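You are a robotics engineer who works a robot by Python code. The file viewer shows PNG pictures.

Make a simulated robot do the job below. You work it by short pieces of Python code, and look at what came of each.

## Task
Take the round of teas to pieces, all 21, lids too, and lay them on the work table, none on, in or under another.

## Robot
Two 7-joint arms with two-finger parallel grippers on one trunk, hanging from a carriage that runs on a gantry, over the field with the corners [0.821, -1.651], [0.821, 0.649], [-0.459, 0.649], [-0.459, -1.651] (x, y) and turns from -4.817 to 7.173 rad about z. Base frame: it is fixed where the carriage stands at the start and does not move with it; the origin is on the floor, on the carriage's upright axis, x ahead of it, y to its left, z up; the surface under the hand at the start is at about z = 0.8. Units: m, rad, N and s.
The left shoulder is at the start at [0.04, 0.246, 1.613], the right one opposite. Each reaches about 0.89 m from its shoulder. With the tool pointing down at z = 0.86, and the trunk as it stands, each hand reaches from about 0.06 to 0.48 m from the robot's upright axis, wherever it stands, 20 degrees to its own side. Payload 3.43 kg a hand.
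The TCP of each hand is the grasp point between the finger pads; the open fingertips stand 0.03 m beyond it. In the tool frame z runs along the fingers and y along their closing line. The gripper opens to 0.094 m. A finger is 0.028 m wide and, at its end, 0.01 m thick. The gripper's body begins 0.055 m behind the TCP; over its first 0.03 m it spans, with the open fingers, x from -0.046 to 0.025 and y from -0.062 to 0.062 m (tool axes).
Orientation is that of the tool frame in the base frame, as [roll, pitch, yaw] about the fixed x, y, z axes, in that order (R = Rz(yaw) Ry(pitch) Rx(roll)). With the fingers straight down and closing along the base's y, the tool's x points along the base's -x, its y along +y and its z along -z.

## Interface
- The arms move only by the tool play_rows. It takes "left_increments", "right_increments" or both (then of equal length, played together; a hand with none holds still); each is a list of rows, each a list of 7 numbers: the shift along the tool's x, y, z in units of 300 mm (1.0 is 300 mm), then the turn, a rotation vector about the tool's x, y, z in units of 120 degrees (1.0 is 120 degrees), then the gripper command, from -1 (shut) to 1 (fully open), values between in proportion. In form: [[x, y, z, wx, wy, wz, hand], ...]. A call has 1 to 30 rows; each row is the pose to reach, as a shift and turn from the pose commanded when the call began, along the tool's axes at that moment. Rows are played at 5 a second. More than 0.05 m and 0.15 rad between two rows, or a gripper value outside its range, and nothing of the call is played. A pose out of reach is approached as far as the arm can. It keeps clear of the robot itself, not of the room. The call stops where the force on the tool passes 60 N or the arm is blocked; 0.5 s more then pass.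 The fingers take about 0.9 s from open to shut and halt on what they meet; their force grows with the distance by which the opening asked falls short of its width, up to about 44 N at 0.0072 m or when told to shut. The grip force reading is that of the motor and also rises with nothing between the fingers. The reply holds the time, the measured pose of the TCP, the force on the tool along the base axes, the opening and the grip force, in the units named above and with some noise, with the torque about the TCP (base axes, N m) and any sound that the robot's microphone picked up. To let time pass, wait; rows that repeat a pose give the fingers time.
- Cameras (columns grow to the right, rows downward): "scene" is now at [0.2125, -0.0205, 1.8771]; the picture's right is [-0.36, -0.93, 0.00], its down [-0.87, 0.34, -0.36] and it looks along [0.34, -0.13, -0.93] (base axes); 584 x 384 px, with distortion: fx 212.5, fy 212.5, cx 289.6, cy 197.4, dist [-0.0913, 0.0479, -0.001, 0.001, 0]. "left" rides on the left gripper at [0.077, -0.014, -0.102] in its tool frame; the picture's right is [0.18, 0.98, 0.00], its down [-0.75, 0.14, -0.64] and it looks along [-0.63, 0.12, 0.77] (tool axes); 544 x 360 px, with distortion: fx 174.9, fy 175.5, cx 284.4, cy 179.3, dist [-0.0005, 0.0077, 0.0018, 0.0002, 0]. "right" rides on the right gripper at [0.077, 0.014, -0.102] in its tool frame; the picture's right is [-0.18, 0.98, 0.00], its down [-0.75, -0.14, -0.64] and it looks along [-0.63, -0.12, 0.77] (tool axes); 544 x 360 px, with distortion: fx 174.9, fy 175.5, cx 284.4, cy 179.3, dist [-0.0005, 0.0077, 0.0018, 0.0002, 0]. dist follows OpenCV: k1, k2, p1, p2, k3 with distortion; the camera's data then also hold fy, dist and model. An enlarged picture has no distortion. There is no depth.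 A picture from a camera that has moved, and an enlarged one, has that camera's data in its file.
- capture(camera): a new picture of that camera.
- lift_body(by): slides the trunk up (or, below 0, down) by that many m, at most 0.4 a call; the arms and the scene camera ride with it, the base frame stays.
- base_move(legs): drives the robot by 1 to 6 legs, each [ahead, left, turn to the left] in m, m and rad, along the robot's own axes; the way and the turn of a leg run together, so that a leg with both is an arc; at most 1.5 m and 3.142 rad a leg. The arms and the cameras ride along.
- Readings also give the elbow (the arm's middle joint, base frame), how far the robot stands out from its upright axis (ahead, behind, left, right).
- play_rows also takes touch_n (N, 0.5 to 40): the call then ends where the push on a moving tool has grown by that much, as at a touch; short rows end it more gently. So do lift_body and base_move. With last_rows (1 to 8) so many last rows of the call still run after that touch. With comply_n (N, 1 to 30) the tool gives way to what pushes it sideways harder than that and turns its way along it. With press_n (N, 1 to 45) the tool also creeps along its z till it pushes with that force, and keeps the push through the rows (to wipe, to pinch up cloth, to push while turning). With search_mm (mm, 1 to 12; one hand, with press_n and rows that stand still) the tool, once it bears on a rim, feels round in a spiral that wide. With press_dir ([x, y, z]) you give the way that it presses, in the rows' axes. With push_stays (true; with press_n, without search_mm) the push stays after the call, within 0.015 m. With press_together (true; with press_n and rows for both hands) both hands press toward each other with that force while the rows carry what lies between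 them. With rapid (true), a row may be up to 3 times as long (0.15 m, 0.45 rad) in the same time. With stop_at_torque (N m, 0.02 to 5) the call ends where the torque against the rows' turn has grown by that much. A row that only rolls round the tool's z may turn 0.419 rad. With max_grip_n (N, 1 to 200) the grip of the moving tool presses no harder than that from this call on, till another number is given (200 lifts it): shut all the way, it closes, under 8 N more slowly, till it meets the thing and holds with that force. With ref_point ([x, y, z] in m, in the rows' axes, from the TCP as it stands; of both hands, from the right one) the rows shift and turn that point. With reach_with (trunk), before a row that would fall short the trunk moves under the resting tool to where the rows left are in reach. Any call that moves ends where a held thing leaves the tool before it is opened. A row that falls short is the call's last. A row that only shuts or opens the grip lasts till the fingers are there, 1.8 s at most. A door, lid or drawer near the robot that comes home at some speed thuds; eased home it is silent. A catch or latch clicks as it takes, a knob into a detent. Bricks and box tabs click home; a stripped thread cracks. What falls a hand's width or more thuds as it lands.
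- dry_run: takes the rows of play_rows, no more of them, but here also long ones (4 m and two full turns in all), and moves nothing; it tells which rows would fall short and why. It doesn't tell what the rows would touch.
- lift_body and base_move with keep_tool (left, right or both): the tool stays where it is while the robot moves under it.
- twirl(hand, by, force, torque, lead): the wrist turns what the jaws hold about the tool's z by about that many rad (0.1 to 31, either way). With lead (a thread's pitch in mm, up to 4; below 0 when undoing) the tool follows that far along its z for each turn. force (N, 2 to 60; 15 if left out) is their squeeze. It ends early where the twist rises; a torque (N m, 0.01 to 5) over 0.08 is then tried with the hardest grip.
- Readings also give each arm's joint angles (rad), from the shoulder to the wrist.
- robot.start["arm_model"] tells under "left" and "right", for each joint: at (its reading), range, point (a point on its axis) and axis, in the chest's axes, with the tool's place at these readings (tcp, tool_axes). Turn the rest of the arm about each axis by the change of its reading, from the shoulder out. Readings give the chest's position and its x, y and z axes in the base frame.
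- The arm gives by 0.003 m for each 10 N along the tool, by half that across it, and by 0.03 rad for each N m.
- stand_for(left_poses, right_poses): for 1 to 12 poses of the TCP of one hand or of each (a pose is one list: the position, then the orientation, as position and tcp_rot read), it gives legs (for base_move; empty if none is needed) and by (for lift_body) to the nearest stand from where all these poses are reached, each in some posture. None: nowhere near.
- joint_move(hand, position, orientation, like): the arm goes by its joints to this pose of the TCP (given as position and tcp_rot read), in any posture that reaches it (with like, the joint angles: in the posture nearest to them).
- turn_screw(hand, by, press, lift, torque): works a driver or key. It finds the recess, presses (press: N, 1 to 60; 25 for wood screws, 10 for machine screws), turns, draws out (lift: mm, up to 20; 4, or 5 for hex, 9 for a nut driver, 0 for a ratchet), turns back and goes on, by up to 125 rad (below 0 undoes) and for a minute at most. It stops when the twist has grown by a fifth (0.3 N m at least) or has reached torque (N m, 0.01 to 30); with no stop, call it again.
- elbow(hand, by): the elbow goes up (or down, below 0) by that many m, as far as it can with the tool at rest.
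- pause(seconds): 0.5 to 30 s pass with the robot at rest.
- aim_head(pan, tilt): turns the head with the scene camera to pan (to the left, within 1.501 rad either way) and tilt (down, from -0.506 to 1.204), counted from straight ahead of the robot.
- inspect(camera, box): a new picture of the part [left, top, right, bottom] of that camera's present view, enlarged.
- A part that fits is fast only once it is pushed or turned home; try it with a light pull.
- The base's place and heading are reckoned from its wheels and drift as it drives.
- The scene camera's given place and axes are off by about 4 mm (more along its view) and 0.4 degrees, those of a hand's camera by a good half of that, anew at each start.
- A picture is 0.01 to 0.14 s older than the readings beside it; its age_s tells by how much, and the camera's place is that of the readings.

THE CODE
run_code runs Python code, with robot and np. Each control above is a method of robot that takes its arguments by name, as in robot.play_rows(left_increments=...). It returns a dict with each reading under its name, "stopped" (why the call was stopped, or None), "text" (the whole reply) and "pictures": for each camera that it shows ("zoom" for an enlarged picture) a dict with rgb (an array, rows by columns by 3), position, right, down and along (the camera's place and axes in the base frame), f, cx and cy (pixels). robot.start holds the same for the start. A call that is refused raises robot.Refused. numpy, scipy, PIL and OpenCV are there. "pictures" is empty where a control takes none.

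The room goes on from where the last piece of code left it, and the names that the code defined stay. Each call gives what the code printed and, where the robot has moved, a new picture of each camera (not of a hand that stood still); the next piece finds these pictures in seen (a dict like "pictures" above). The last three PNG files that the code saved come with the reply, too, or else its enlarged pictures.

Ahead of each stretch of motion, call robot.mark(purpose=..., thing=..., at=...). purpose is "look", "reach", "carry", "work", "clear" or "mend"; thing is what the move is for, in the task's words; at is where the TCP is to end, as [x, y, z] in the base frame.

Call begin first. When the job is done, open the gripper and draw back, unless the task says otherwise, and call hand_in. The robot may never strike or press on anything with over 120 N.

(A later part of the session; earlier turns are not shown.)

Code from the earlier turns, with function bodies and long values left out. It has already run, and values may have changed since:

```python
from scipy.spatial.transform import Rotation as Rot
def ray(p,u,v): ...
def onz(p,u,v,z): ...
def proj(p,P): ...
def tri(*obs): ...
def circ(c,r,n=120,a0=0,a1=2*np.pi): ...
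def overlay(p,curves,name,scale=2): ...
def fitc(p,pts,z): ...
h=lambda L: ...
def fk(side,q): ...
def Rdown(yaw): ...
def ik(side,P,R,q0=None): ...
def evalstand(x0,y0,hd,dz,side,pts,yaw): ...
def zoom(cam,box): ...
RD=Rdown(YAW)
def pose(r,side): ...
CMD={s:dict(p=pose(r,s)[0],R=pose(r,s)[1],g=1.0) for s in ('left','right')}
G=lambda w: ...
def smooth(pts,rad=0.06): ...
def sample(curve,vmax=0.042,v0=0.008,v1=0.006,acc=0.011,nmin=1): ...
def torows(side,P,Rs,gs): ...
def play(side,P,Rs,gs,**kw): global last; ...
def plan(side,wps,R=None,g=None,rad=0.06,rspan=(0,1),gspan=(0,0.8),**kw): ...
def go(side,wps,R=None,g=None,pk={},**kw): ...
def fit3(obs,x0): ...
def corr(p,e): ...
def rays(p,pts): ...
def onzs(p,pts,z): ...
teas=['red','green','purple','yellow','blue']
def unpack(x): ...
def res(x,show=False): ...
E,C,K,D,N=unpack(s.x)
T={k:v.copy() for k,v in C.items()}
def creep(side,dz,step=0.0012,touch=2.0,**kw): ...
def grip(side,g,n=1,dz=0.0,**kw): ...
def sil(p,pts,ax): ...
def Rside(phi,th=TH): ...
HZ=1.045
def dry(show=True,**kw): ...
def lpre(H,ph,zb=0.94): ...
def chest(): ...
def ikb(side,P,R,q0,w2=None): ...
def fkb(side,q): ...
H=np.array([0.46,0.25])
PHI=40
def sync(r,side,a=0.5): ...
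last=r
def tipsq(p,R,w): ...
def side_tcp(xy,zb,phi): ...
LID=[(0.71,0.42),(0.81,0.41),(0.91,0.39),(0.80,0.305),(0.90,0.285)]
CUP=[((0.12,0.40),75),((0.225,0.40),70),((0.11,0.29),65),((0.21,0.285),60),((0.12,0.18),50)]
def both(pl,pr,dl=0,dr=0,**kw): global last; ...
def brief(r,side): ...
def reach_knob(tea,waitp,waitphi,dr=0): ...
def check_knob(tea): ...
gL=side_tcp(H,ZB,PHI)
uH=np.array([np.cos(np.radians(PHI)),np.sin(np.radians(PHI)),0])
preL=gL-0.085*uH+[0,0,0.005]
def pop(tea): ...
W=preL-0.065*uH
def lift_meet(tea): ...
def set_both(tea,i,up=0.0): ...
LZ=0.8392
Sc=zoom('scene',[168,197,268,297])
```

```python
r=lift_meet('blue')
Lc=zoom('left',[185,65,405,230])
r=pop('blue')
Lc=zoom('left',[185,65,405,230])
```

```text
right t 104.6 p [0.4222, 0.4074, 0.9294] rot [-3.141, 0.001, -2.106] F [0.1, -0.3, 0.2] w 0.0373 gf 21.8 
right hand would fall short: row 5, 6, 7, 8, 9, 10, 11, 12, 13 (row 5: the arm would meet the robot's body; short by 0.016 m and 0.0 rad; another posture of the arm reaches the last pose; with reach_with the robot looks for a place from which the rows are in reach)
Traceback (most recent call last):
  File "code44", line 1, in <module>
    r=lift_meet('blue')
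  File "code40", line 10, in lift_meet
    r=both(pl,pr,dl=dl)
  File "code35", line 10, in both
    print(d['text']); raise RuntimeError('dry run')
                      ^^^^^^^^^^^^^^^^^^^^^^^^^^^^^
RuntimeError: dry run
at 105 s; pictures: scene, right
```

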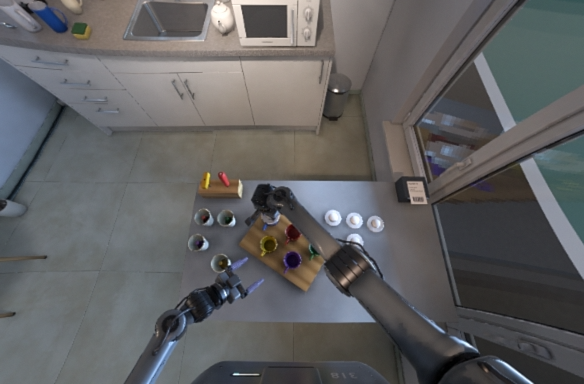

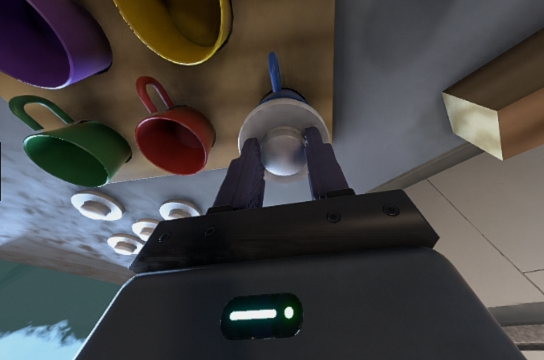

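```python
print(last['right_joint angles'],last['right_elbow'],last['chest position'])
c=CMD['right']['p']
def dryplan(side,pl):
    d=robot.dry_run(**{side+'_increments':torows(side,*pl)}); print(d['text'][:230])
for name,pl in dict(
  a=plan('right',[[c[0],c[1],HZ],[*H,HZ]],rad=0.04,v0=0.006),
  b=plan('right',[[c[0],c[1],1.01],[*H,HZ]],rad=0.025,v0=0.006),
  c=plan('right',[[c[0],c[1],1.01],[0.48,0.34,1.02],[*H,HZ]],rad=[0.025,0.05],v0=0.006),
  d=plan('right',[[c[0],c[1],1.01],[*H,HZ]],R=Rdown(np.radians(75)),rad=0.025,v0=0.006),
  ).items():
    print(name,len(pl[0])); dryplan('right',pl)
```

```text
[0.578, -0.269, -0.688, 0.66, -0.531, -1.223, 1.759] [0.6505, 0.173, 1.2611] [0.5119, -0.0637, 1.5158]
a 10
right hand would fall short: row 5, 6, 7, 8, 9, 10 (row 5: joint 5, 7 at its end (1 is at the shoulder); short by 0.012 m and 0.0 rad; another posture of the arm reaches the last pose; with reach_with the robot looks for a place f
b 10
right hand would fall short: row 6, 7, 8, 9, 10 (row 6: joint 5, 7 at its end (1 is at the shoulder); short by 0.04 m and 0.0 rad; another posture of the arm reaches the last pose; with reach_with the robot looks for a place from 
c 10
right hand would fall short: row 5, 6, 7, 8, 9, 10 (row 5: the arm would meet the robot's body; short by 0.008 m and 0.0 rad; another posture of the arm reaches the last pose; with reach_with the robot looks for a place from which
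d 10
right hand would fall short: row 6, 7, 8, 9, 10 (row 6: joint 5, 7 at its end (1 is at the shoulder); short by 0.021 m and 0.017 rad; another posture of the arm reaches the last pose; with reach_with the robot looks for a place fr
at 105 s; pictures: scene
```

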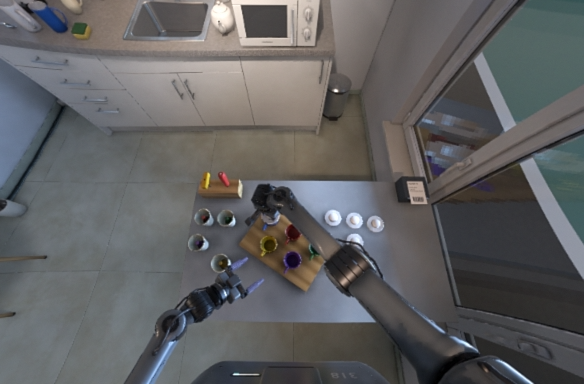

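```python
for name,pl in dict(
  a=plan('right',[[c[0],c[1],0.998],[*H,0.998]],rad=0.015,v0=0.006),
  a2=plan('right',[[c[0],c[1],0.998],[*H,0.998],[*H,1.02]],rad=0.015,v0=0.006),
  b=plan('right',[[c[0],c[1],0.998],[0.52,0.33,0.998],[*H,HZ]],rad=[0.015,0.05],v0=0.006),
  c=plan('right',[[c[0],c[1],0.998],[0.52,0.30,0.998],[0.52,0.30,1.02]],rad=[0.015,0.002],v0=0.006),
  d=plan('right',[[c[0],c[1],0.998],[0.46,0.36,0.998],[0.46,0.36,1.02]],rad=[0.015,0.002],v0=0.006),
  e=plan('right',[[c[0],c[1],0.998],[*H,HZ]],rad=0.015,v0=0.006,vmax=0.015),
  f=plan('right',[[c[0],c[1],1.02]],v0=0.006),
  ).items():
    print(name,len(pl[0])); dryplan('right',pl)
qR=np.array(last['right_joint angles'])
for P in [[c[0],c[1],0.93],[c[0],c[1],1.0],[c[0],c[1],1.045],[*H,1.0],[*H,1.045]]:
    for w2 in (-0.35,-0.27,-0.15,0.0):
        q,e=ikb('right',np.array(P),RD,qR,w2); print(np.round(P,3),np.round(q,2),e)
```

```text
a 10
right hand would fall short: row 6, 7, 8, 9, 10 (row 6: the arm would meet the robot's body; short by 0.008 m and 0.0 rad; another posture of the arm reaches the last pose; with reach_with the robot looks for a place from which th
a2 10
right hand would fall short: row 6, 7, 8, 9, 10 (row 6: the arm would meet the robot's body; short by 0.02 m and 0.0 rad; another posture of the arm reaches the last pose; with reach_with the robot looks for a place from which the
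b 11
right hand would fall short: row 6, 7, 8, 9, 10, 11 (row 6: the arm would meet the robot's body; short by 0.017 m and 0.0 rad; another posture of the arm reaches the last pose; with reach_with the robot looks for a place from whic
c 10
right hand would fall short: row 6, 7, 8, 9, 10 (row 6: the arm would meet the robot's body; short by 0.009 m and 0.0 rad; another posture of the arm reaches the last pose; with reach_with the robot looks for a place from which th
d 8
right hand would fall short: row 7, 8 (row 7: the arm would meet the robot's body; short by 0.007 m and 0.0 rad; the last pose is in reach with the trunk moved by -0.05 m; with reach_with the robot looks for a place from which the
e 17
right hand would fall short: row 9, 10, 11, 12, 13, 14, 15, 16, 17 (row 9: the arm would meet the robot's body; short by 0.007 m and 0.0 rad; another posture of the arm reaches the last pose; with reach_with the robot looks for a 
f 6
every row is in reach
[0.422 0.408 0.93 ] [ 0.44 -0.35 -0.56  0.75  0.13 -1.3   1.07] 0.0
[0.422 0.408 0.93 ] [ 0.55 -0.28 -0.66  0.69 -0.44 -1.25  1.66] 0.0001
[0.422 0.408 0.93 ] [ 0.61 -0.27 -0.72  0.62 -0.61 -1.18  1.86] 0.0011
[0.422 0.408 0.93 ] [ 0.62 -0.27 -0.73  0.61 -0.63 -1.17  1.88] 0.0025
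[0.422 0.408 1.   ] [ 0.4  -0.35 -0.64  1.    0.54 -1.52  0.73] 0.0
[0.422 0.408 1.   ] [ 0.42 -0.27 -0.56  1.04 -0.33 -1.54  1.5 ] 0.0
[0.422 0.408 1.   ] [ 0.7  -0.23 -0.73  0.75 -1.15 -1.24  2.38] 0.0007
[0.422 0.408 1.   ] [ 0.83 -0.22 -0.99  0.68 -1.25 -0.97  2.61] 0.0024
[0.422 0.408 1.045] [ 0.46 -0.31 -0.43  1.09 -0.81 -1.66  1.88] 0.0002
[0.422 0.408 1.045] [ 0.39 -0.28 -0.61  1.2   0.05 -1.67  1.16] 0.0001
[0.422 0.408 1.045] [ 1.02 -0.18 -1.28  0.8  -1.42 -0.65  2.96] 0.0005
[0.422 0.408 1.045] [ 1.05 -0.18 -1.36  0.81 -1.4  -0.57  3.  ] 0.0021
[0.46 0.25 1.  ] [ 0.03 -0.27 -0.4   1.46 -1.45 -1.81  2.41] 0.001
[0.46 0.25 1.  ] [ 0.02 -0.22 -0.46  1.51 -1.26 -1.77  2.28] 0.0006
[0.46 0.25 1.  ] [ 0.   -0.13 -0.58  1.59 -0.86 -1.72  1.99] 0.0001
[0.46 0.25 1.  ] [ 0.05 -0.   -0.92  1.65  0.34 -1.69  1.13] 0.0001
[0.46  0.25  1.045] [-0.07 -0.32 -0.39  1.67 -1.16 -1.93  2.07] 0.0002
[0.46  0.25  1.045] [-0.07 -0.25 -0.47  1.7  -0.96 -1.89  1.95] 0.0001
[0.46  0.25  1.045] [-0.04 -0.14 -0.62  1.75 -0.57 -1.84  1.72] 0.0001
[0.46  0.25  1.045] [ 0.07 -0.   -0.9   1.77  0.21 -1.82  1.24] 0.0001
at 105 s; pictures: scene
```

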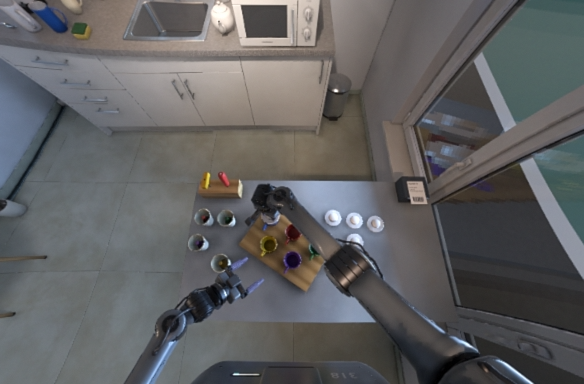

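```python
dzk=pose(last,'right')[0][2]-0.9285
base=plan('right',[[c[0],c[1],HZ+dzk],[*H,HZ+dzk]],rad=0.04,v0=0.006,vmax=0.034)
n=len(base[0]); print(n,np.array(base[0]))
cands={}
for az in (120,165,210,255,300,345,30,75):
  for amp in (0.05,0.1):
    axv=np.array([np.cos(np.radians(az)),np.sin(np.radians(az)),0])
    w=np.zeros(n); w[3:n]=np.sin(np.linspace(0,np.pi,n-2))[1:]
    Rs=[Rot.from_rotvec(axv*amp*wi).as_matrix()@RD for wi in w]
    d=robot.dry_run(right_increments=torows('right',base[0],Rs,base[2])); print(az,amp,d['text'][:120])
    if 'every row' in d['text']: cands[(az,amp)]=(base[0],Rs,base[2])
q1,_=ikb('right',np.array([c[0],c[1],1.02]),RD,qR,-0.27); q2,_=ikb('right',np.array([*H,HZ]),RD,qR,0.0)
for t in np.linspace(0,1,6):
    p,R,_=fkb('right',q1+(q2-q1)*t); print(p,round(np.degrees(np.arccos(-R[2,2])),1))
```

```text
11 [[0.4218 0.4079 0.9353]
 [0.4218 0.4079 0.9518]
 [0.4218 0.4079 0.9789]
 [0.4218 0.4076 1.0119]
 [0.4253 0.3932 1.0399]
 [0.4328 0.3622 1.0459]
 [0.4406 0.3301 1.0459]
 [0.4484 0.2981 1.0459]
 [0.4548 0.2717 1.0459]
 [0.4586 0.2557 1.0459]
 [0.46   0.25   1.0459]]
120 0.05 right hand would fall short: row 6, 7, 8, 9, 10, 11 (row 6: the arm would meet the robot's body; short by 0.032 m and 0.
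120 0.1 right hand would fall short: row 6, 7, 8, 9, 10, 11 (row 6: joint 5, 7 at its end (1 is at the shoulder); short by 0.021
165 0.05 right hand would fall short: row 6, 7, 8, 9, 10, 11 (row 6: the arm would meet the robot's body; short by 0.032 m and 0.
165 0.1 right hand would fall short: row 6, 7, 8, 9, 10, 11 (row 6: joint 5, 7 at its end (1 is at the shoulder); short by 0.027
210 0.05 right hand would fall short: row 6, 7, 8, 9, 10, 11 (row 6: the arm would meet the robot's body; short by 0.032 m and 0.
210 0.1 right hand would fall short: row 6, 7, 8, 9, 10, 11 (row 6: joint 5, 7 at its end (1 is at the shoulder); short by 0.032
255 0.05 right hand would fall short: row 6, 7, 8, 9, 10, 11 (row 6: the arm would meet the robot's body; short by 0.032 m and 0.
255 0.1 right hand would fall short: row 5, 6, 7, 8, 9, 10, 11 (row 5: the arm would meet the robot's body; short by 0.009 m and
300 0.05 right hand would fall short: row 6, 7, 8, 9, 10, 11 (row 6: the arm would meet the robot's body; short by 0.032 m and 0.
300 0.1 right hand would fall short: row 6, 7, 8, 9, 10, 11 (row 6: the arm would meet the robot's body; short by 0.03 m and 0.0
345 0.05 right hand would fall short: row 6, 7, 8, 9, 10, 11 (row 6: the arm would meet the robot's body; short by 0.031 m and 0.
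345 0.1 right hand would fall short: row 6, 7, 8, 9, 10, 11 (row 6: the arm would meet the robot's body; short by 0.029 m and 0.
30 0.05 right hand would fall short: row 6, 7, 8, 9, 10, 11 (row 6: the arm would meet the robot's body; short by 0.029 m and 0.
30 0.1 right hand would fall short: row 6, 7, 8, 9, 10, 11 (row 6: the arm would meet the robot's body; short by 0.02 m and 0.0
75 0.05 right hand would fall short: row 6, 7, 8, 9, 10, 11 (row 6: the arm would meet the robot's body; short by 0.029 m and 0.
75 0.1 right hand would fall short: row 6, 7, 8, 9, 10, 11 (row 6: joint 5, 7 at its end (1 is at the shoulder); short by 0.018
code47:14: RuntimeWarning: invalid value encountered in arccos
  p,R,_=fkb('right',q1+(q2-q1)*t); print(p,round(np.degrees(np.arccos(-R[2,2])),1))
[0.4218 0.4079 1.02  ] nan
[0.436  0.39   1.0214] 2.1
[0.446  0.3647 1.0245] 3.2
[0.4526 0.3325 1.0292] 3.2
[0.4569 0.294  1.0359] 2.2
[0.46  0.25  1.045] nan
at 105 s; pictures: scene
```

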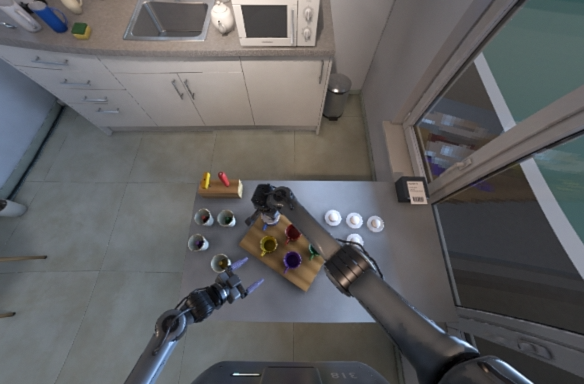

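```python
robot.mark(purpose='carry',thing='lid and cup of the blue tea',at=[*map(float,H),HZ])
r=go('right',[[c[0],c[1],1.015]],v0=0.006,v1=0.01)
q1=np.array(r['right_joint angles']); print(q1,q2)
worst=0;low=9
for t in np.linspace(0,1,11):
    p,R,_=fkb('right',q1+(q2-q1)*t); worst=max(worst,np.degrees(np.arccos(min(1,-R[2,2])))); low=min(low,p[2])
print(worst,low)
assert worst<9 and low>1.005
hR=np.array([*H,HZ+dzk])
r=robot.joint_move(hand='right',position=list(map(float,hR)),orientation=list(map(float,Rot.from_matrix(RD).as_euler('xyz'))),like=list(map(float,q2))); last=r
brief(r,'right'); print(r['right_joint angles'])
CMD['right'].update(p=hR.copy(),R=RD)
assert r['stopped'] is None and np.linalg.norm(pose(r,'right')[0]-hR)<0.004
robot.mark(purpose='reach',thing='cup of the blue tea',at=list(map(float,gL)))
r=go('left',[gL],R=Rside(PHI),g=G(0.073),gspan=(0.75,1.0))
Lc=zoom('left',[185,65,405,230])
```

```text
right t 106.7 p [0.4228, 0.4065, 1.0155] rot [-3.141, 0.001, -2.106] F [0.5, 0.5, -0.3] w 0.0373 gf 21.6 
[ 0.607 -0.26  -0.565  0.864 -1.1   -1.429  2.243] [ 0.0664 -0.0014 -0.9011  1.7688  0.2121 -1.8164  1.2423]
8.963185291839306 1.0105785011927362
Traceback (most recent call last):
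  File "code48", line 10, in <module>
    r=robot.joint_move(hand='right',position=list(map(float,hR)),orientation=list(map(float,Rot.from_matrix(RD).as_euler('xyz'))),like=list(map(float,q2))); last=r
Refused: it found no way there; nothing moved
at 107 s; pictures: scene, right
```

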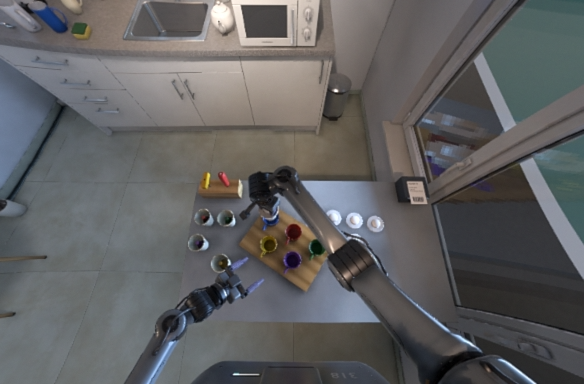

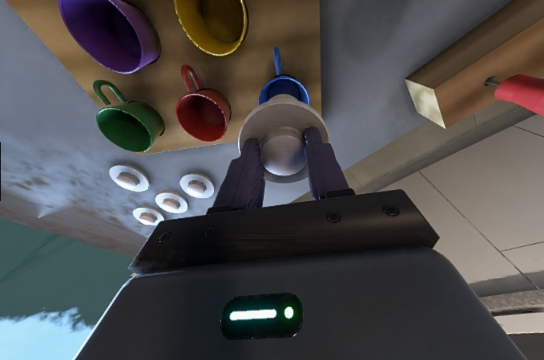

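```python
c=CMD['right']['p']; print(last['right_elbow'])
for name,pl in dict(
  up=plan('right',[c+[0,0,0.021]]),
  toH=plan('right',[[*H,HZ]]),
  toHlow=plan('right',[[*H,1.0]]),
  px=plan('right',[[0.55,0.41,1.0],[0.55,0.30,1.0],[*H,HZ]]),
  px2=plan('right',[[0.6,0.45,1.0],[0.9,0.285,0.97],[0.9,0.285,0.84]]),
  uppx=plan('right',[c+[0,0,0.021],[0.5,0.45,1.03],[0.9,0.285,0.97],[0.9,0.285,0.84]],rad=[0.002,0.05,0.08]),
  uppx2=plan('right',[c+[0,0,0.021],[0.55,0.41,1.0],[0.9,0.285,0.97],[0.9,0.285,0.84]],rad=[0.002,0.05,0.08]),
  yaw=plan('right',[[*H,HZ]],R=Rdown(np.radians(110))),
  ).items():
    print(name,len(pl[0])); dryplan('right',pl)
```

```text
[0.654, 0.1834, 1.2664]
up 3
every row is in reach
toH 8
right hand would fall short: row 3, 4, 5, 6, 7, 8 (row 3: the arm would meet the robot's body; short by 0.008 m and 0.0 rad; another posture of the arm reaches the last pose; with reach_with the robot looks for a place from which 
toHlow 8
right hand would fall short: row 4, 5, 6, 7, 8 (row 4: the arm would meet the robot's body; short by 0.035 m and 0.0 rad; another posture of the arm reaches the last pose; with reach_with the robot looks for a place from which the
px 12
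right hand would fall short: row 8 (row 8: the arm would meet the robot's body; short by 0.024 m and 0.0 rad; another posture of the arm reaches the last pose; with reach_with the robot looks for a place from which the rows are in
px2 19
every row is in reach
uppx 19
every row is in reach
uppx2 19
every row is in reach
yaw 10
every row is in reach
at 107 s; pictures: scene
```

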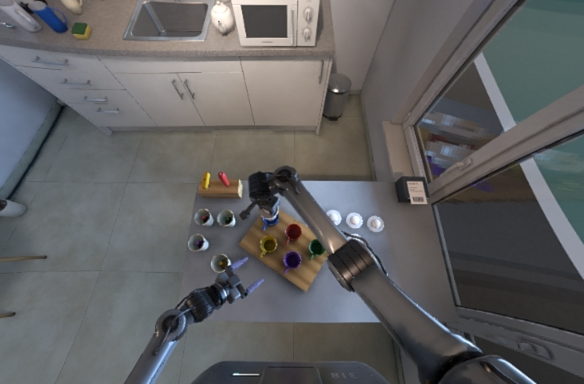

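```python
pR=pose(last,'right')[0]; CMD['right']['p']=(CMD['right']['p']+pR)/2
H=pR[:2].copy(); HZ=pR[2]-dzk
gL=side_tcp(H,HZ-0.1115,PHI); pre=gL-0.10*uH+[0,0,0.005]
pl=plan('left',[pre,gL],R=Rside(PHI),g=G(0.076),rad=0.05,gspan=(0.92,1.0))
print(np.array(pl[0])); d=robot.dry_run(left_increments=torows('left',*pl)); print(d['text'])
assert 'every row' in d['text']
robot.mark(purpose='reach',thing='cup of the blue tea',at=list(map(float,gL)))
r=play('left',*pl); sync(r,'left')
Lc=zoom('left',[185,65,405,230])
```

```text
[[0.3578 0.172  0.9827]
 [0.3549 0.1898 0.9794]
 [0.3504 0.218  0.9743]
 [0.3442 0.2564 0.9673]
 [0.3388 0.2959 0.9602]
 [0.3475 0.3346 0.9543]
 [0.3713 0.3633 0.9512]
 [0.3919 0.3806 0.9499]
 [0.4045 0.3911 0.949 ]
 [0.4089 0.3948 0.9488]]
every row is in reach
left t 109.2 p [0.4089, 0.3939, 0.9466] rot [-3.132, 0.907, -2.434] F [0.1, 0.1, 0.2] w 0.0777 gf 0.0
at 109 s; pictures: scene, left, 217_zoom.png
```

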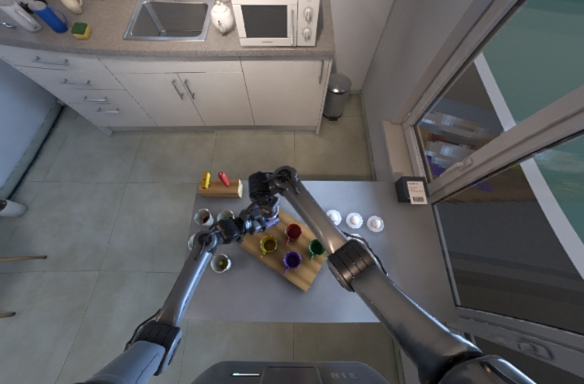

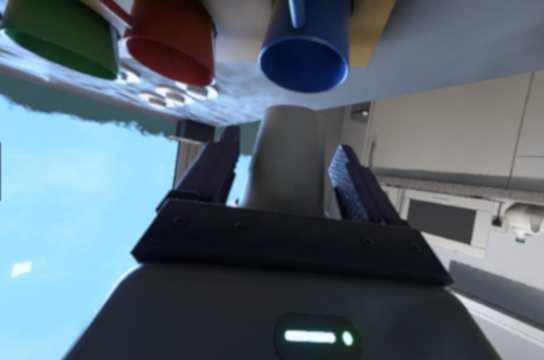

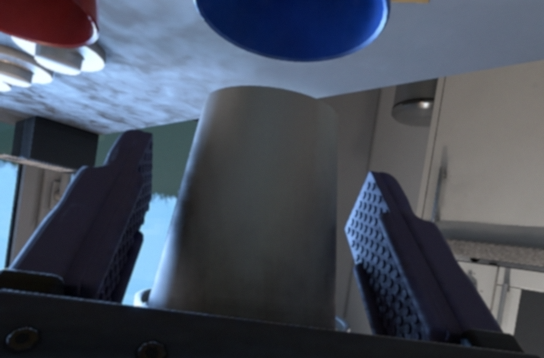

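```python
r=pop('blue')
Lc=zoom('left',[185,65,405,230])
cR=CMD['right']['p']; cL=CMD['left']['p']
x,y=LID[4]; xy,ph=CUP[4]
pr=plan('right',[[cR[0]+0.08,cR[1]+0.035,cR[2]-0.005],[x,y,0.97],[x,y,LZ]],rad=[0.05,0.09],v1=0.004)
pl=plan('left',[side_tcp(xy,0.905,ph),side_tcp(xy,0.804,ph)],R=Rside(ph),rad=0.05,rspan=(0,0.6),vmax=0.038,v1=0.005)
dryplan('right',pr); dryplan('left',pl); print(np.array(pl[0]))
```

```text
left t 110.9 p [0.4088, 0.3944, 0.9468] rot [-3.131, 0.904, -2.429] F [-1.6, 1.1, 0.1] w 0.059 gf 6.0 
left t 111.6 p [0.4091, 0.3952, 0.9473] rot [-3.134, 0.902, -2.437] F [-0.4, 0.7, 0.6] w 0.0554 gf 10.3 
right t 113.3 p [0.4222, 0.4052, 1.0356] rot [-3.141, 0.002, -2.106] F [-0.1, 0.2, -0.1] w 0.0373 gf 21.6 
   > heard: pop
left t 113.3 p [0.4096, 0.3947, 0.9469] rot [3.138, 0.906, -2.441] F [0.1, -0.4, 0.3] w 0.053 gf 6.5 
   > heard: pop
every row is in reach
every row is in reach
[[0.4063 0.3872 0.9478]
 [0.4002 0.3702 0.948 ]
 [0.3904 0.3433 0.9483]
 [0.3781 0.3093 0.9487]
 [0.3658 0.2752 0.9491]
 [0.3535 0.2412 0.9495]
 [0.3412 0.2071 0.9499]
 [0.3288 0.1731 0.9491]
 [0.3188 0.1453 0.9305]
 [0.3165 0.139  0.8954]
 [0.3165 0.139  0.8697]
 [0.3165 0.139  0.8544]
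 [0.3165 0.139  0.8497]]
at 113 s; pictures: scene, right, left, 222_zoom.png
```

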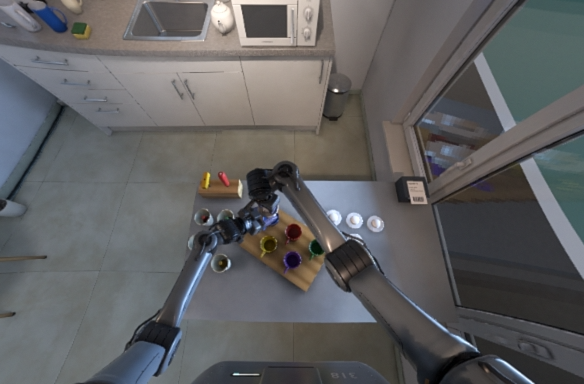

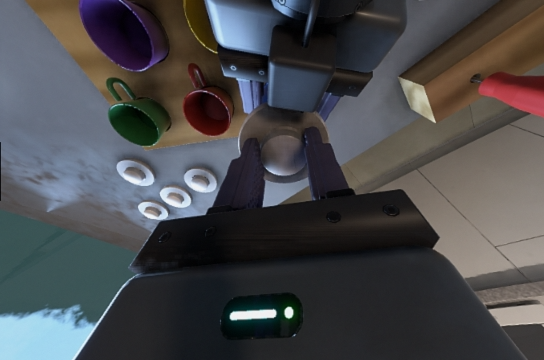

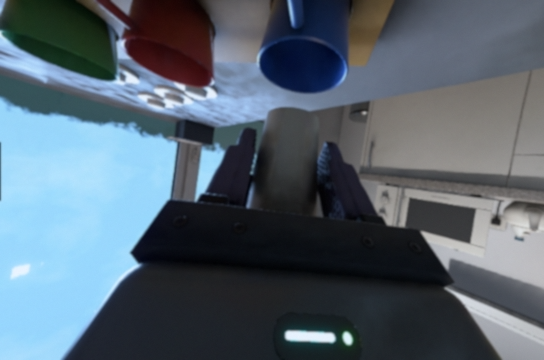

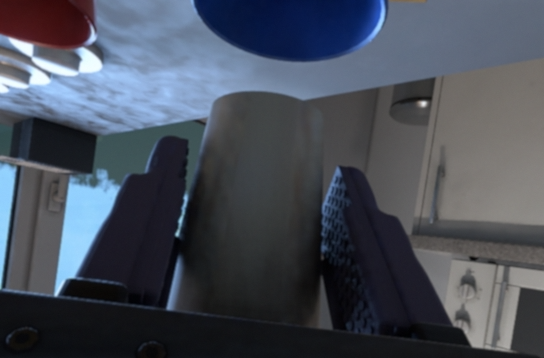

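```python
robot.mark(purpose='carry',thing='lid and cup of the blue tea',at=[x,y,0.84])
r=both(pl,pr,dl=2)
assert r['stopped'] is None
robot.mark(purpose='carry',thing='cup of the blue tea',at=list(map(float,side_tcp(xy,0.798,ph))))
r=creep('left',-0.012,step=0.0015,touch=2.0)
assert r['stopped'] and 'force' in r['stopped']
robot.mark(purpose='clear',thing='lid and cup of the blue tea',at=[x,y,0.84])
L,R_=CMD['left'],CMD['right']
r=both(([L['p']],[L['R']],[G(0.084)]),([R_['p']],[R_['R']],[G(0.056)]))
print(r['left_joint angles'],r['right_joint angles'])
S6=zoom('scene',[178,200,268,300]); overlay(S6,[],'a.png')
S7=zoom('scene',[240,200,340,290]); overlay(corr(S7,E['scene']),[circ([*T[t],.869],.0357) for t in teas],'b.png')
```

```text
left t 117.5 p [0.3189, 0.1391, 0.8518] rot [-3.141, 0.898, -2.059] F [-0.3, 0.8, -0.4] w 0.053 gf 6.4 
RESYNC right [0.0019 0.0041 0.0012]
right t 117.5 p [0.9019, 0.2891, 0.8404] rot [3.141, 0.003, -2.105] F [0.6, 0.4, 0.3] w 0.0373 gf 21.7 
left t 119.3 p [0.3171, 0.1388, 0.8441] rot [-3.141, 0.898, -2.059] F [0.1, 0.2, -0.3] w 0.053 gf 7.3 STOP stopped in row 7 (left hand): the force on the tool changed by as much as was asked; the commanded pose now li
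left t 120.0 p [0.3171, 0.1388, 0.8441] rot [-3.141, 0.898, -2.059] F [-0.6, -0.4, -0.9] w 0.0839 gf 0.1 
right t 120.0 p [0.9016, 0.289, 0.8403] rot [3.141, 0.001, -2.105] F [0.1, -0.6, 0.4] w 0.0559 gf 0.1 
[-0.696, 0.225, -0.138, 1.497, -0.244, 0.12, -0.119] [-0.086, 0.297, 0.159, 1.241, -0.716, -1.094, 1.061]
at 120 s; pictures: scene, right, left, a.png, b.png
```

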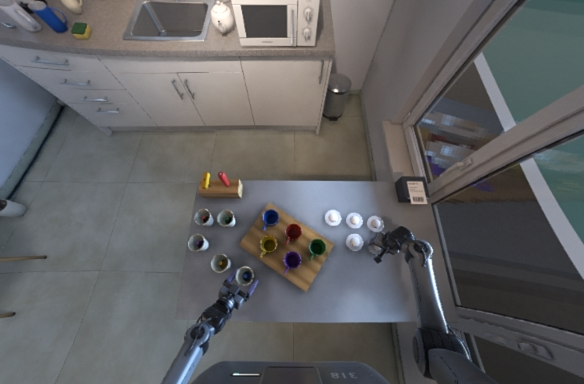

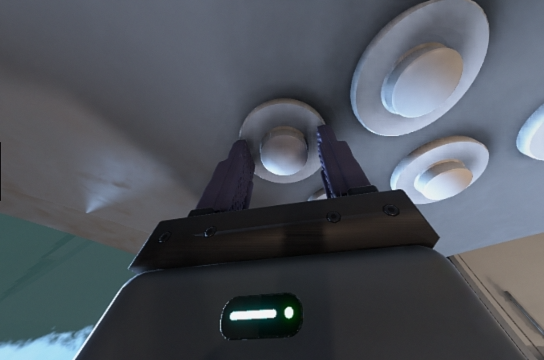

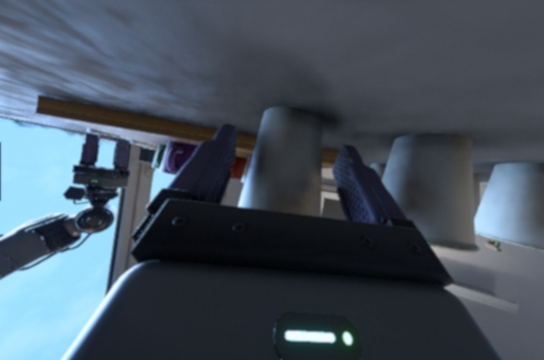

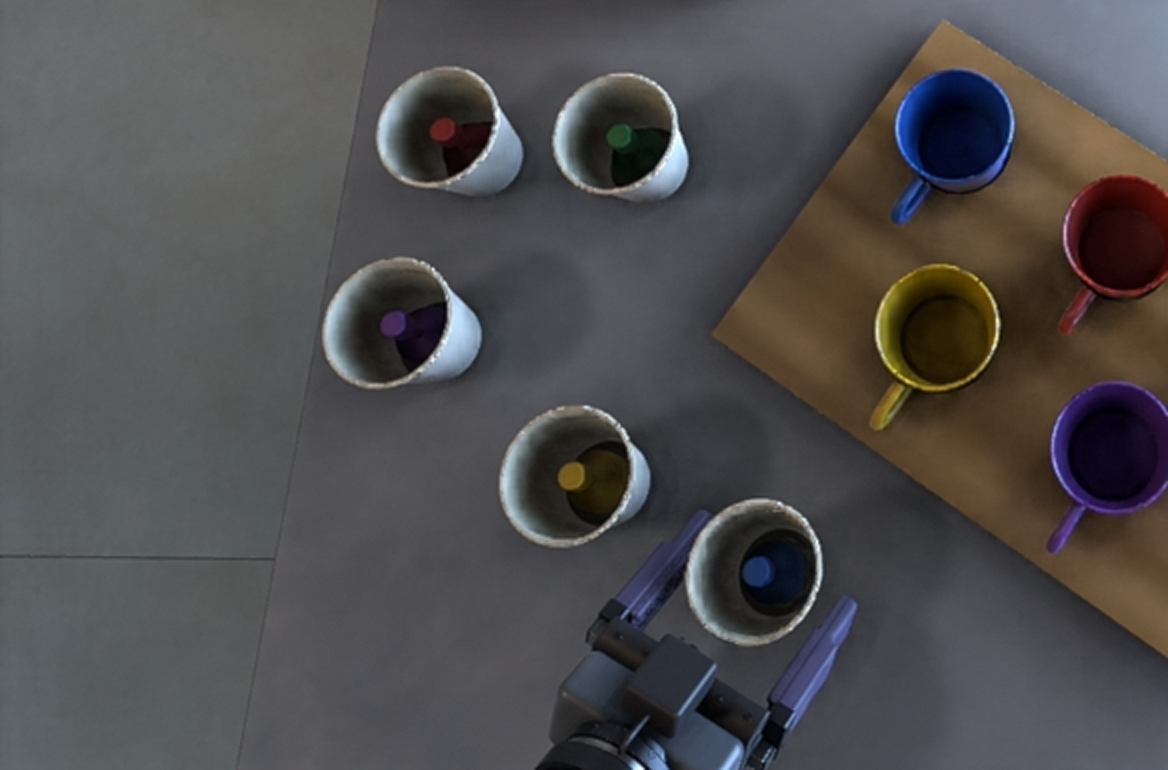

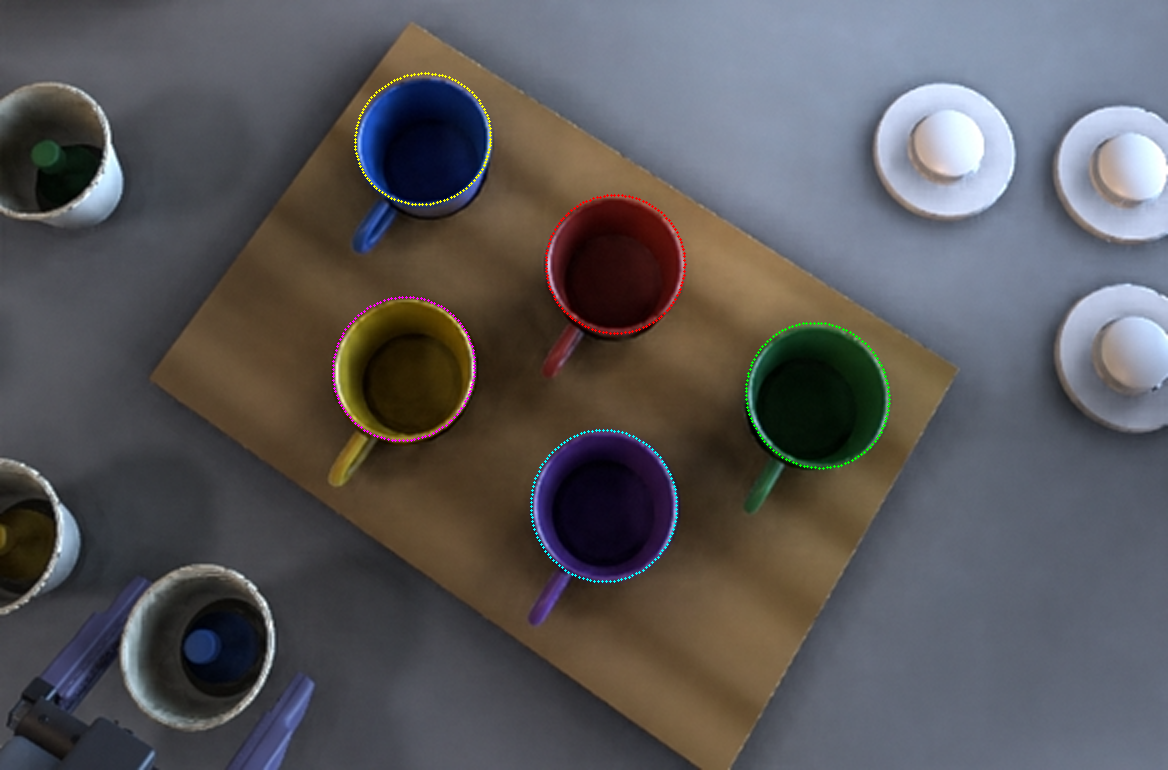

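```python
MZ=0.862
cL,cR=CMD['left'],CMD['right']
pl=plan('left',[cL['p']-0.06*cL['R'][:,2],cL['p']-0.06*cL['R'][:,2]+[-0.01,-0.01,0.09]],rad=0.03,g=G(0.084))
t=T['green']
pr=plan('right',[[cR['p'][0],cR['p'][1],0.94],[t[0],t[1],0.94],[t[0],t[1],MZ]],R=RD,g=1.0,rad=[0.06,0.03],v1=0.005,gspan=(0.1,0.6))
robot.mark(purpose='reach',thing='green mug',at=[*map(float,t),MZ])
r=both(pl,pr)
Z=zoom('right',[180,50,400,210]); overlay(corr(Z,E['right']),[circ([*t,.869],.0357)],'a.png',1)
```

```text
left t 123.1 p [0.2846, 0.0874, 0.9711] rot [-3.141, 0.898, -2.059] F [-0.3, 0.3, -0.3] w 0.0839 gf 0.0 
right t 123.1 p [0.6248, 0.2762, 0.8606] rot [-3.139, -0.001, -2.109] F [0.2, -0.3, 0.2] w 0.0941 gf 0.0
at 123 s; pictures: scene, right, left, a.png
```

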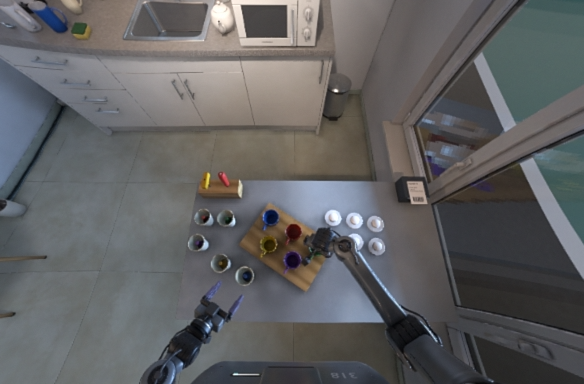

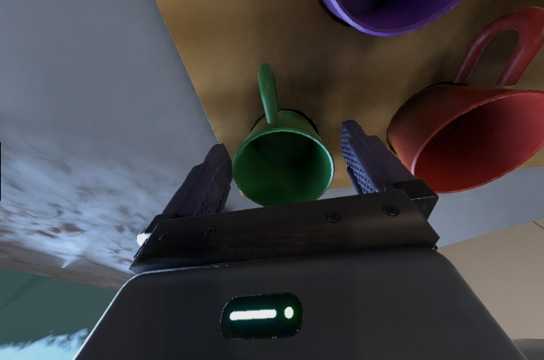

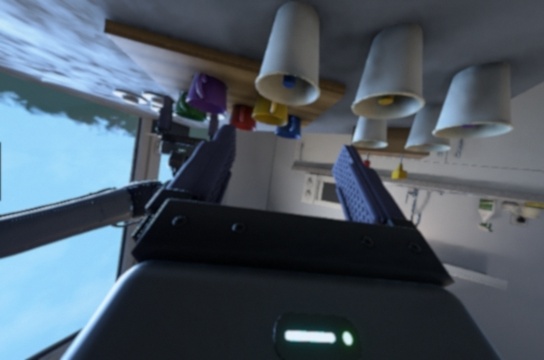

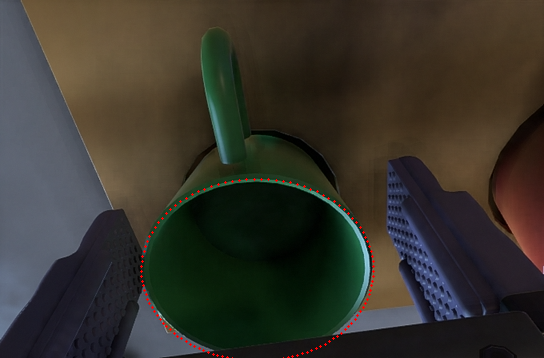

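```python
MUG=dict(green=(0.95,0.15),red=(0.83,0.15),purple=(0.71,0.13),yellow=(0.445,0.085),blue=(0.20,0.085))
r=grip('right',-1,max_grip_n=22)
assert 0.06<r['right_gripper_width']<0.075
robot.mark(purpose='carry',thing='green mug',at=[*MUG['green'],0.85])
r=creep('right',0.028,step=0.005,touch=6)
Z=zoom('right',[180,40,400,200]); overlay(Z,[],'a.png',1)
Z=zoom('left',[140,60,260,140]); overlay(Z,[],'b.png',1)
```

```text
right t 124.7 p [0.625, 0.2759, 0.8605] rot [-3.139, -0.002, -2.118] F [-0.9, -0.3, 0.2] w 0.0715 gf 20.3 
right t 126.3 p [0.624, 0.2762, 0.8889] rot [-3.139, -0.002, -2.118] F [-0.4, -0.2, -0.9] w 0.0711 gf 20.4
at 126 s; pictures: scene, right, a.png, b.png
```

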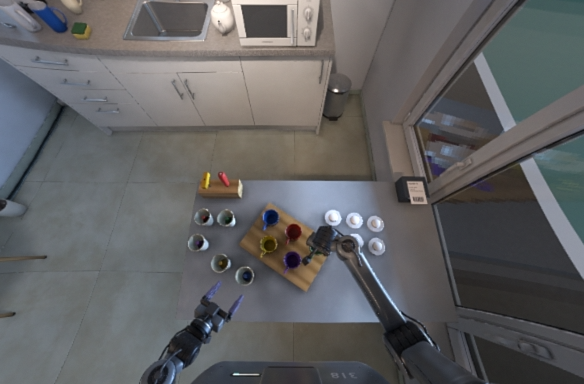

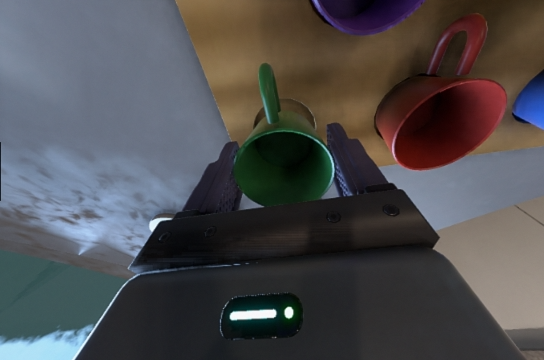

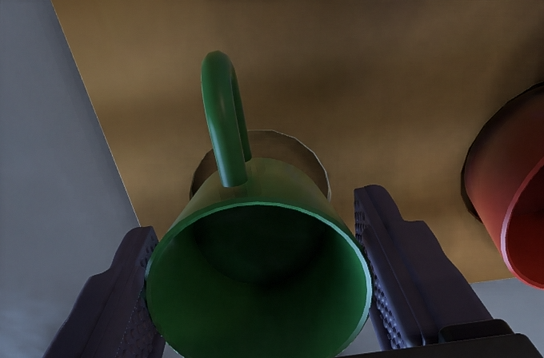

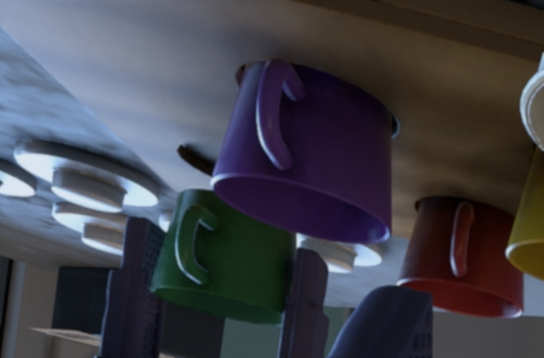

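```python
x,y=MUG['green']; c=CMD['right']['p']
pl=plan('right',[[c[0],c[1],0.92],[x,y,0.92],[x,y,0.859]],rad=[0.03,0.055],v1=0.005); dryplan('right',pl)
r=play('right',*pl); sync(r,'right')
r=creep('right',-0.02,step=0.0015,touch=2.5)
assert r['stopped'] and 'force' in r['stopped']
mug_touch=r['right_position'][2]
robot.mark(purpose='clear',thing='green mug',at=[x,y,float(mug_touch)])
r=grip('right',1.0)
S8=zoom('scene',[270,215,360,285]); overlay(S8,[],'a.png',1)
```

```text
every row is in reach
right t 129.6 p [0.9481, 0.1508, 0.8591] rot [-3.139, -0.002, -2.118] F [-0.2, 0.1, -0.5] w 0.0711 gf 20.2 
right t 132.1 p [0.9498, 0.1482, 0.8471] rot [-3.139, -0.002, -2.119] F [0.3, 0.4, -0.3] w 0.0711 gf 20.4 STOP stopped in row 10 (right hand): the force on the tool changed by as much as was asked; the commanded pose now 
right t 132.8 p [0.9497, 0.1482, 0.847] rot [-3.139, -0.002, -2.119] F [-0.3, 0.6, -0.1] w 0.0939 gf 0.1
at 133 s; pictures: scene, right, a.png
```

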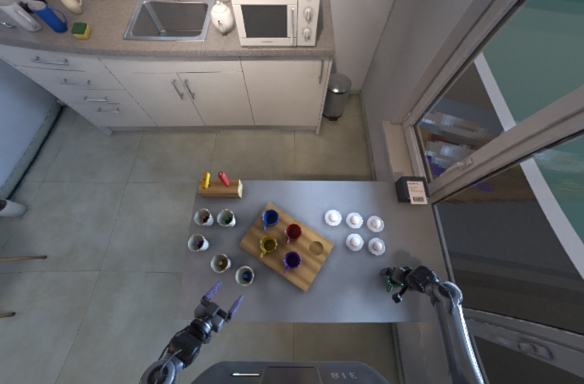

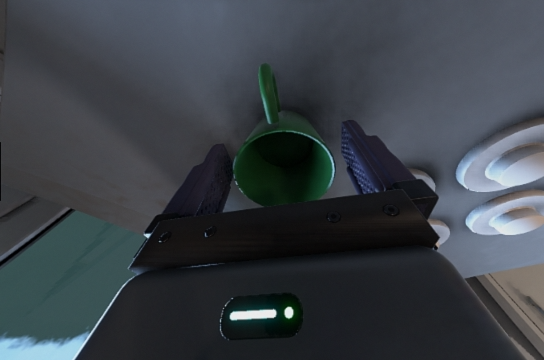

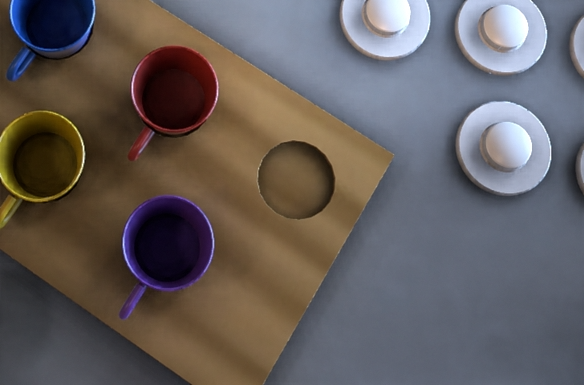

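```python
def run(side,pl,**kw):
    d=robot.dry_run(**{side+'_increments':torows(side,*pl)})
    if 'every row' not in d['text']: print(d['text']); raise RuntimeError('dry run')
    r=play(side,*pl,**kw)
    if not r.get('resync'): sync(r,side)
    assert r['stopped'] is None
    return r
def reach_mug(side,tea,zup=0.935):
    c=CMD[side]['p']; t=T[tea]
    robot.mark(purpose='reach',thing=f'{tea} mug',at=[*map(float,t),MZ])
    return run(side,plan(side,[[c[0],c[1],zup],[t[0],t[1],zup],[t[0],t[1],MZ]],R=RD,g=1.0,rad=[0.04,0.03],v1=0.005,gspan=(0.25,0.7)))
def move_mug(side,tea,zup=0.942,via=[],rad=None):
    r=grip(side,-1,max_grip_n=22)
    assert 0.066<r[side+'_gripper_width']<0.075 and r[side+'_grip_force']>8
    x,y=MUG[tea]; c=CMD[side]['p']; zt=r[side+'_position'][2]-0.0135
    robot.mark(purpose='carry',thing=f'{tea} mug',at=[x,y,float(zt)])
    r=run(side,plan(side,[[c[0],c[1],zup],*via,[x,y,zup if via==[] else via[-1][2]],[x,y,zt+0.004]],rad=rad or [0.03]+[0.05]*(1+len(via)),v0=0.006,v1=0.004))
    r=creep(side,-0.009,step=0.0015,touch=2.5)
    assert r['stopped'] and 'force' in r['stopped']
    robot.mark(purpose='clear',thing=f'{tea} mug',at=[x,y,float(zt)])
    return grip(side,1.0)
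r=reach_mug('right','red')
Z=zoom('right',[180,50,400,210]); overlay(corr(Z,E['right']),[circ([*T['red'],.869],.0357)],'a.png',1)
```

```text
right t 136.8 p [0.5231, 0.3454, 0.8612] rot [-3.137, -0.002, -2.119] F [-0.3, 0.5, -0.5] w 0.0939 gf 0.1
at 137 s; pictures: scene, right, a.png
```

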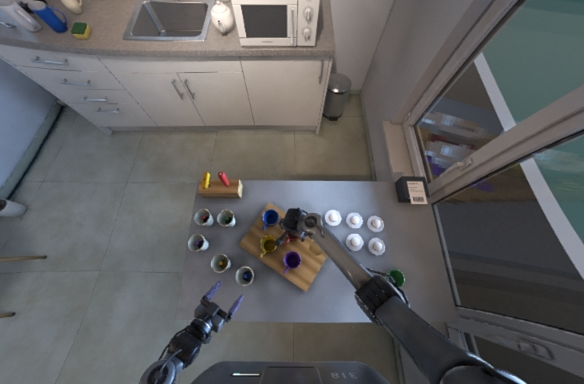

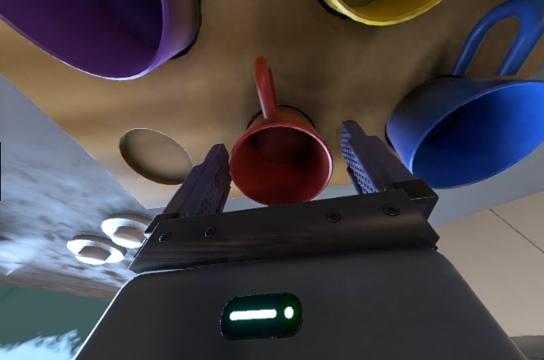

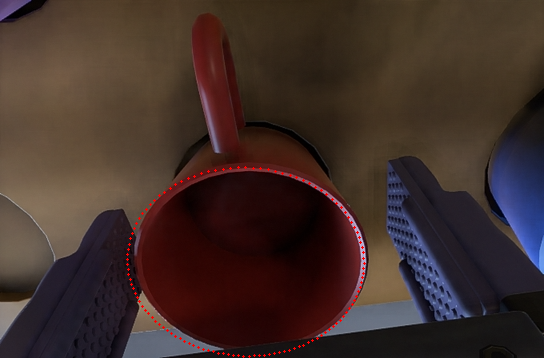

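```python
r=move_mug('right','red',zup=0.93)
r=reach_mug('right','purple')
Z=zoom('right',[180,50,400,210]); overlay(corr(Z,E['right']),[circ([*T['purple'],.869],.0357)],'a.png',1)
```

```text
right t 138.4 p [0.5228, 0.3455, 0.8613] rot [-3.139, -0.002, -2.119] F [-0.6, -0.1, 0.2] w 0.0705 gf 20.1 
right t 142.0 p [0.8286, 0.1498, 0.8523] rot [-3.139, -0.002, -2.119] F [-0.2, -0.2, -0.2] w 0.0705 gf 20.7 
right t 143.5 p [0.8277, 0.15, 0.8489] rot [-3.139, -0.002, -2.119] F [-0.3, -0.3, 1.2] w 0.0705 gf 20.3 STOP stopped in row 5 (right hand): the force on the tool changed by as much as was asked; the commanded pose now l
right t 144.3 p [0.8277, 0.1499, 0.8488] rot [-3.139, -0.002, -2.119] F [-0.4, -0.7, 0.3] w 0.0936 gf 0.1 
right t 147.6 p [0.5198, 0.2238, 0.8601] rot [-3.137, -0.002, -2.119] F [-0.7, -0.2, 0.4] w 0.0936 gf 0.1
at 148 s; pictures: scene, right, a.png
```

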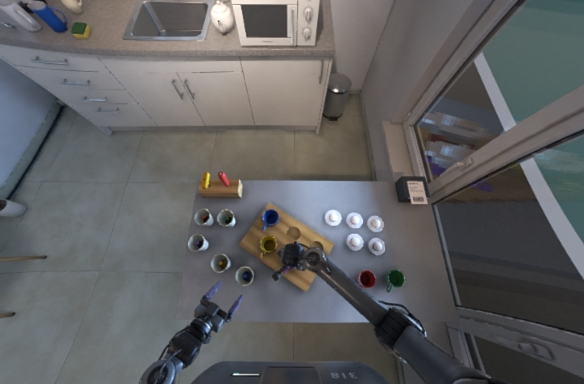

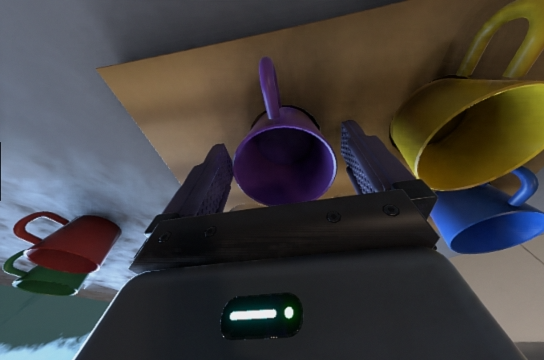

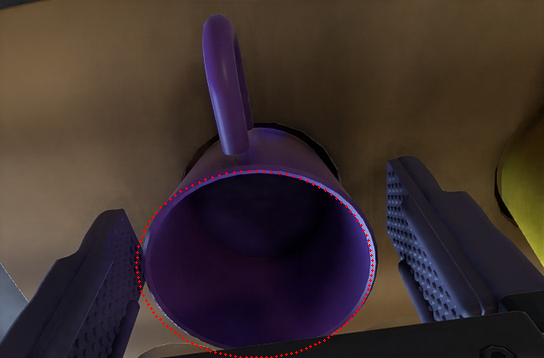

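```python
MUG['purple']=(0.705,0.13)
r=move_mug('right','purple',zup=0.92)
c=CMD['right']['p']
robot.mark(purpose='clear',thing='purple mug',at=[float(c[0]),float(c[1]),0.96])
r=run('right',plan('right',[[c[0],c[1],0.96]]))
Sa2=zoom('scene',[183,200,243,258]); Sb2=zoom('scene',[205,245,265,292]); Ld=zoom('left',[245,0,525,185])
overlay(Sa2,[],'a.png');overlay(Sb2,[],'b.png');overlay(Ld,[],'c.png')
```

```text
right t 149.2 p [0.5199, 0.2239, 0.8601] rot [-3.139, 0.0, -2.119] F [-0.5, -0.1, -0.4] w 0.0704 gf 20.3 
right t 152.0 p [0.7049, 0.1307, 0.8509] rot [-3.139, 0.0, -2.119] F [-0.3, -0.7, -1.0] w 0.0704 gf 20.2 
right t 153.4 p [0.7074, 0.1305, 0.8464] rot [-3.139, 0.0, -2.119] F [-0.4, -0.6, -0.5] w 0.0704 gf 21.0 STOP stopped in row 5 (right hand): the force on the tool changed by as much as was asked; the commanded pose now l
right t 154.4 p [0.7062, 0.1301, 0.8466] rot [-3.139, 0.0, -2.119] F [-0.5, 0.1, 0.4] w 0.0935 gf 0.0 
right t 156.2 p [0.7066, 0.13, 0.9579] rot [-3.139, -0.002, -2.118] F [0.3, -0.3, 0.5] w 0.0935 gf 0.0
at 156 s; pictures: scene, right, a.png, b.png, c.png
```

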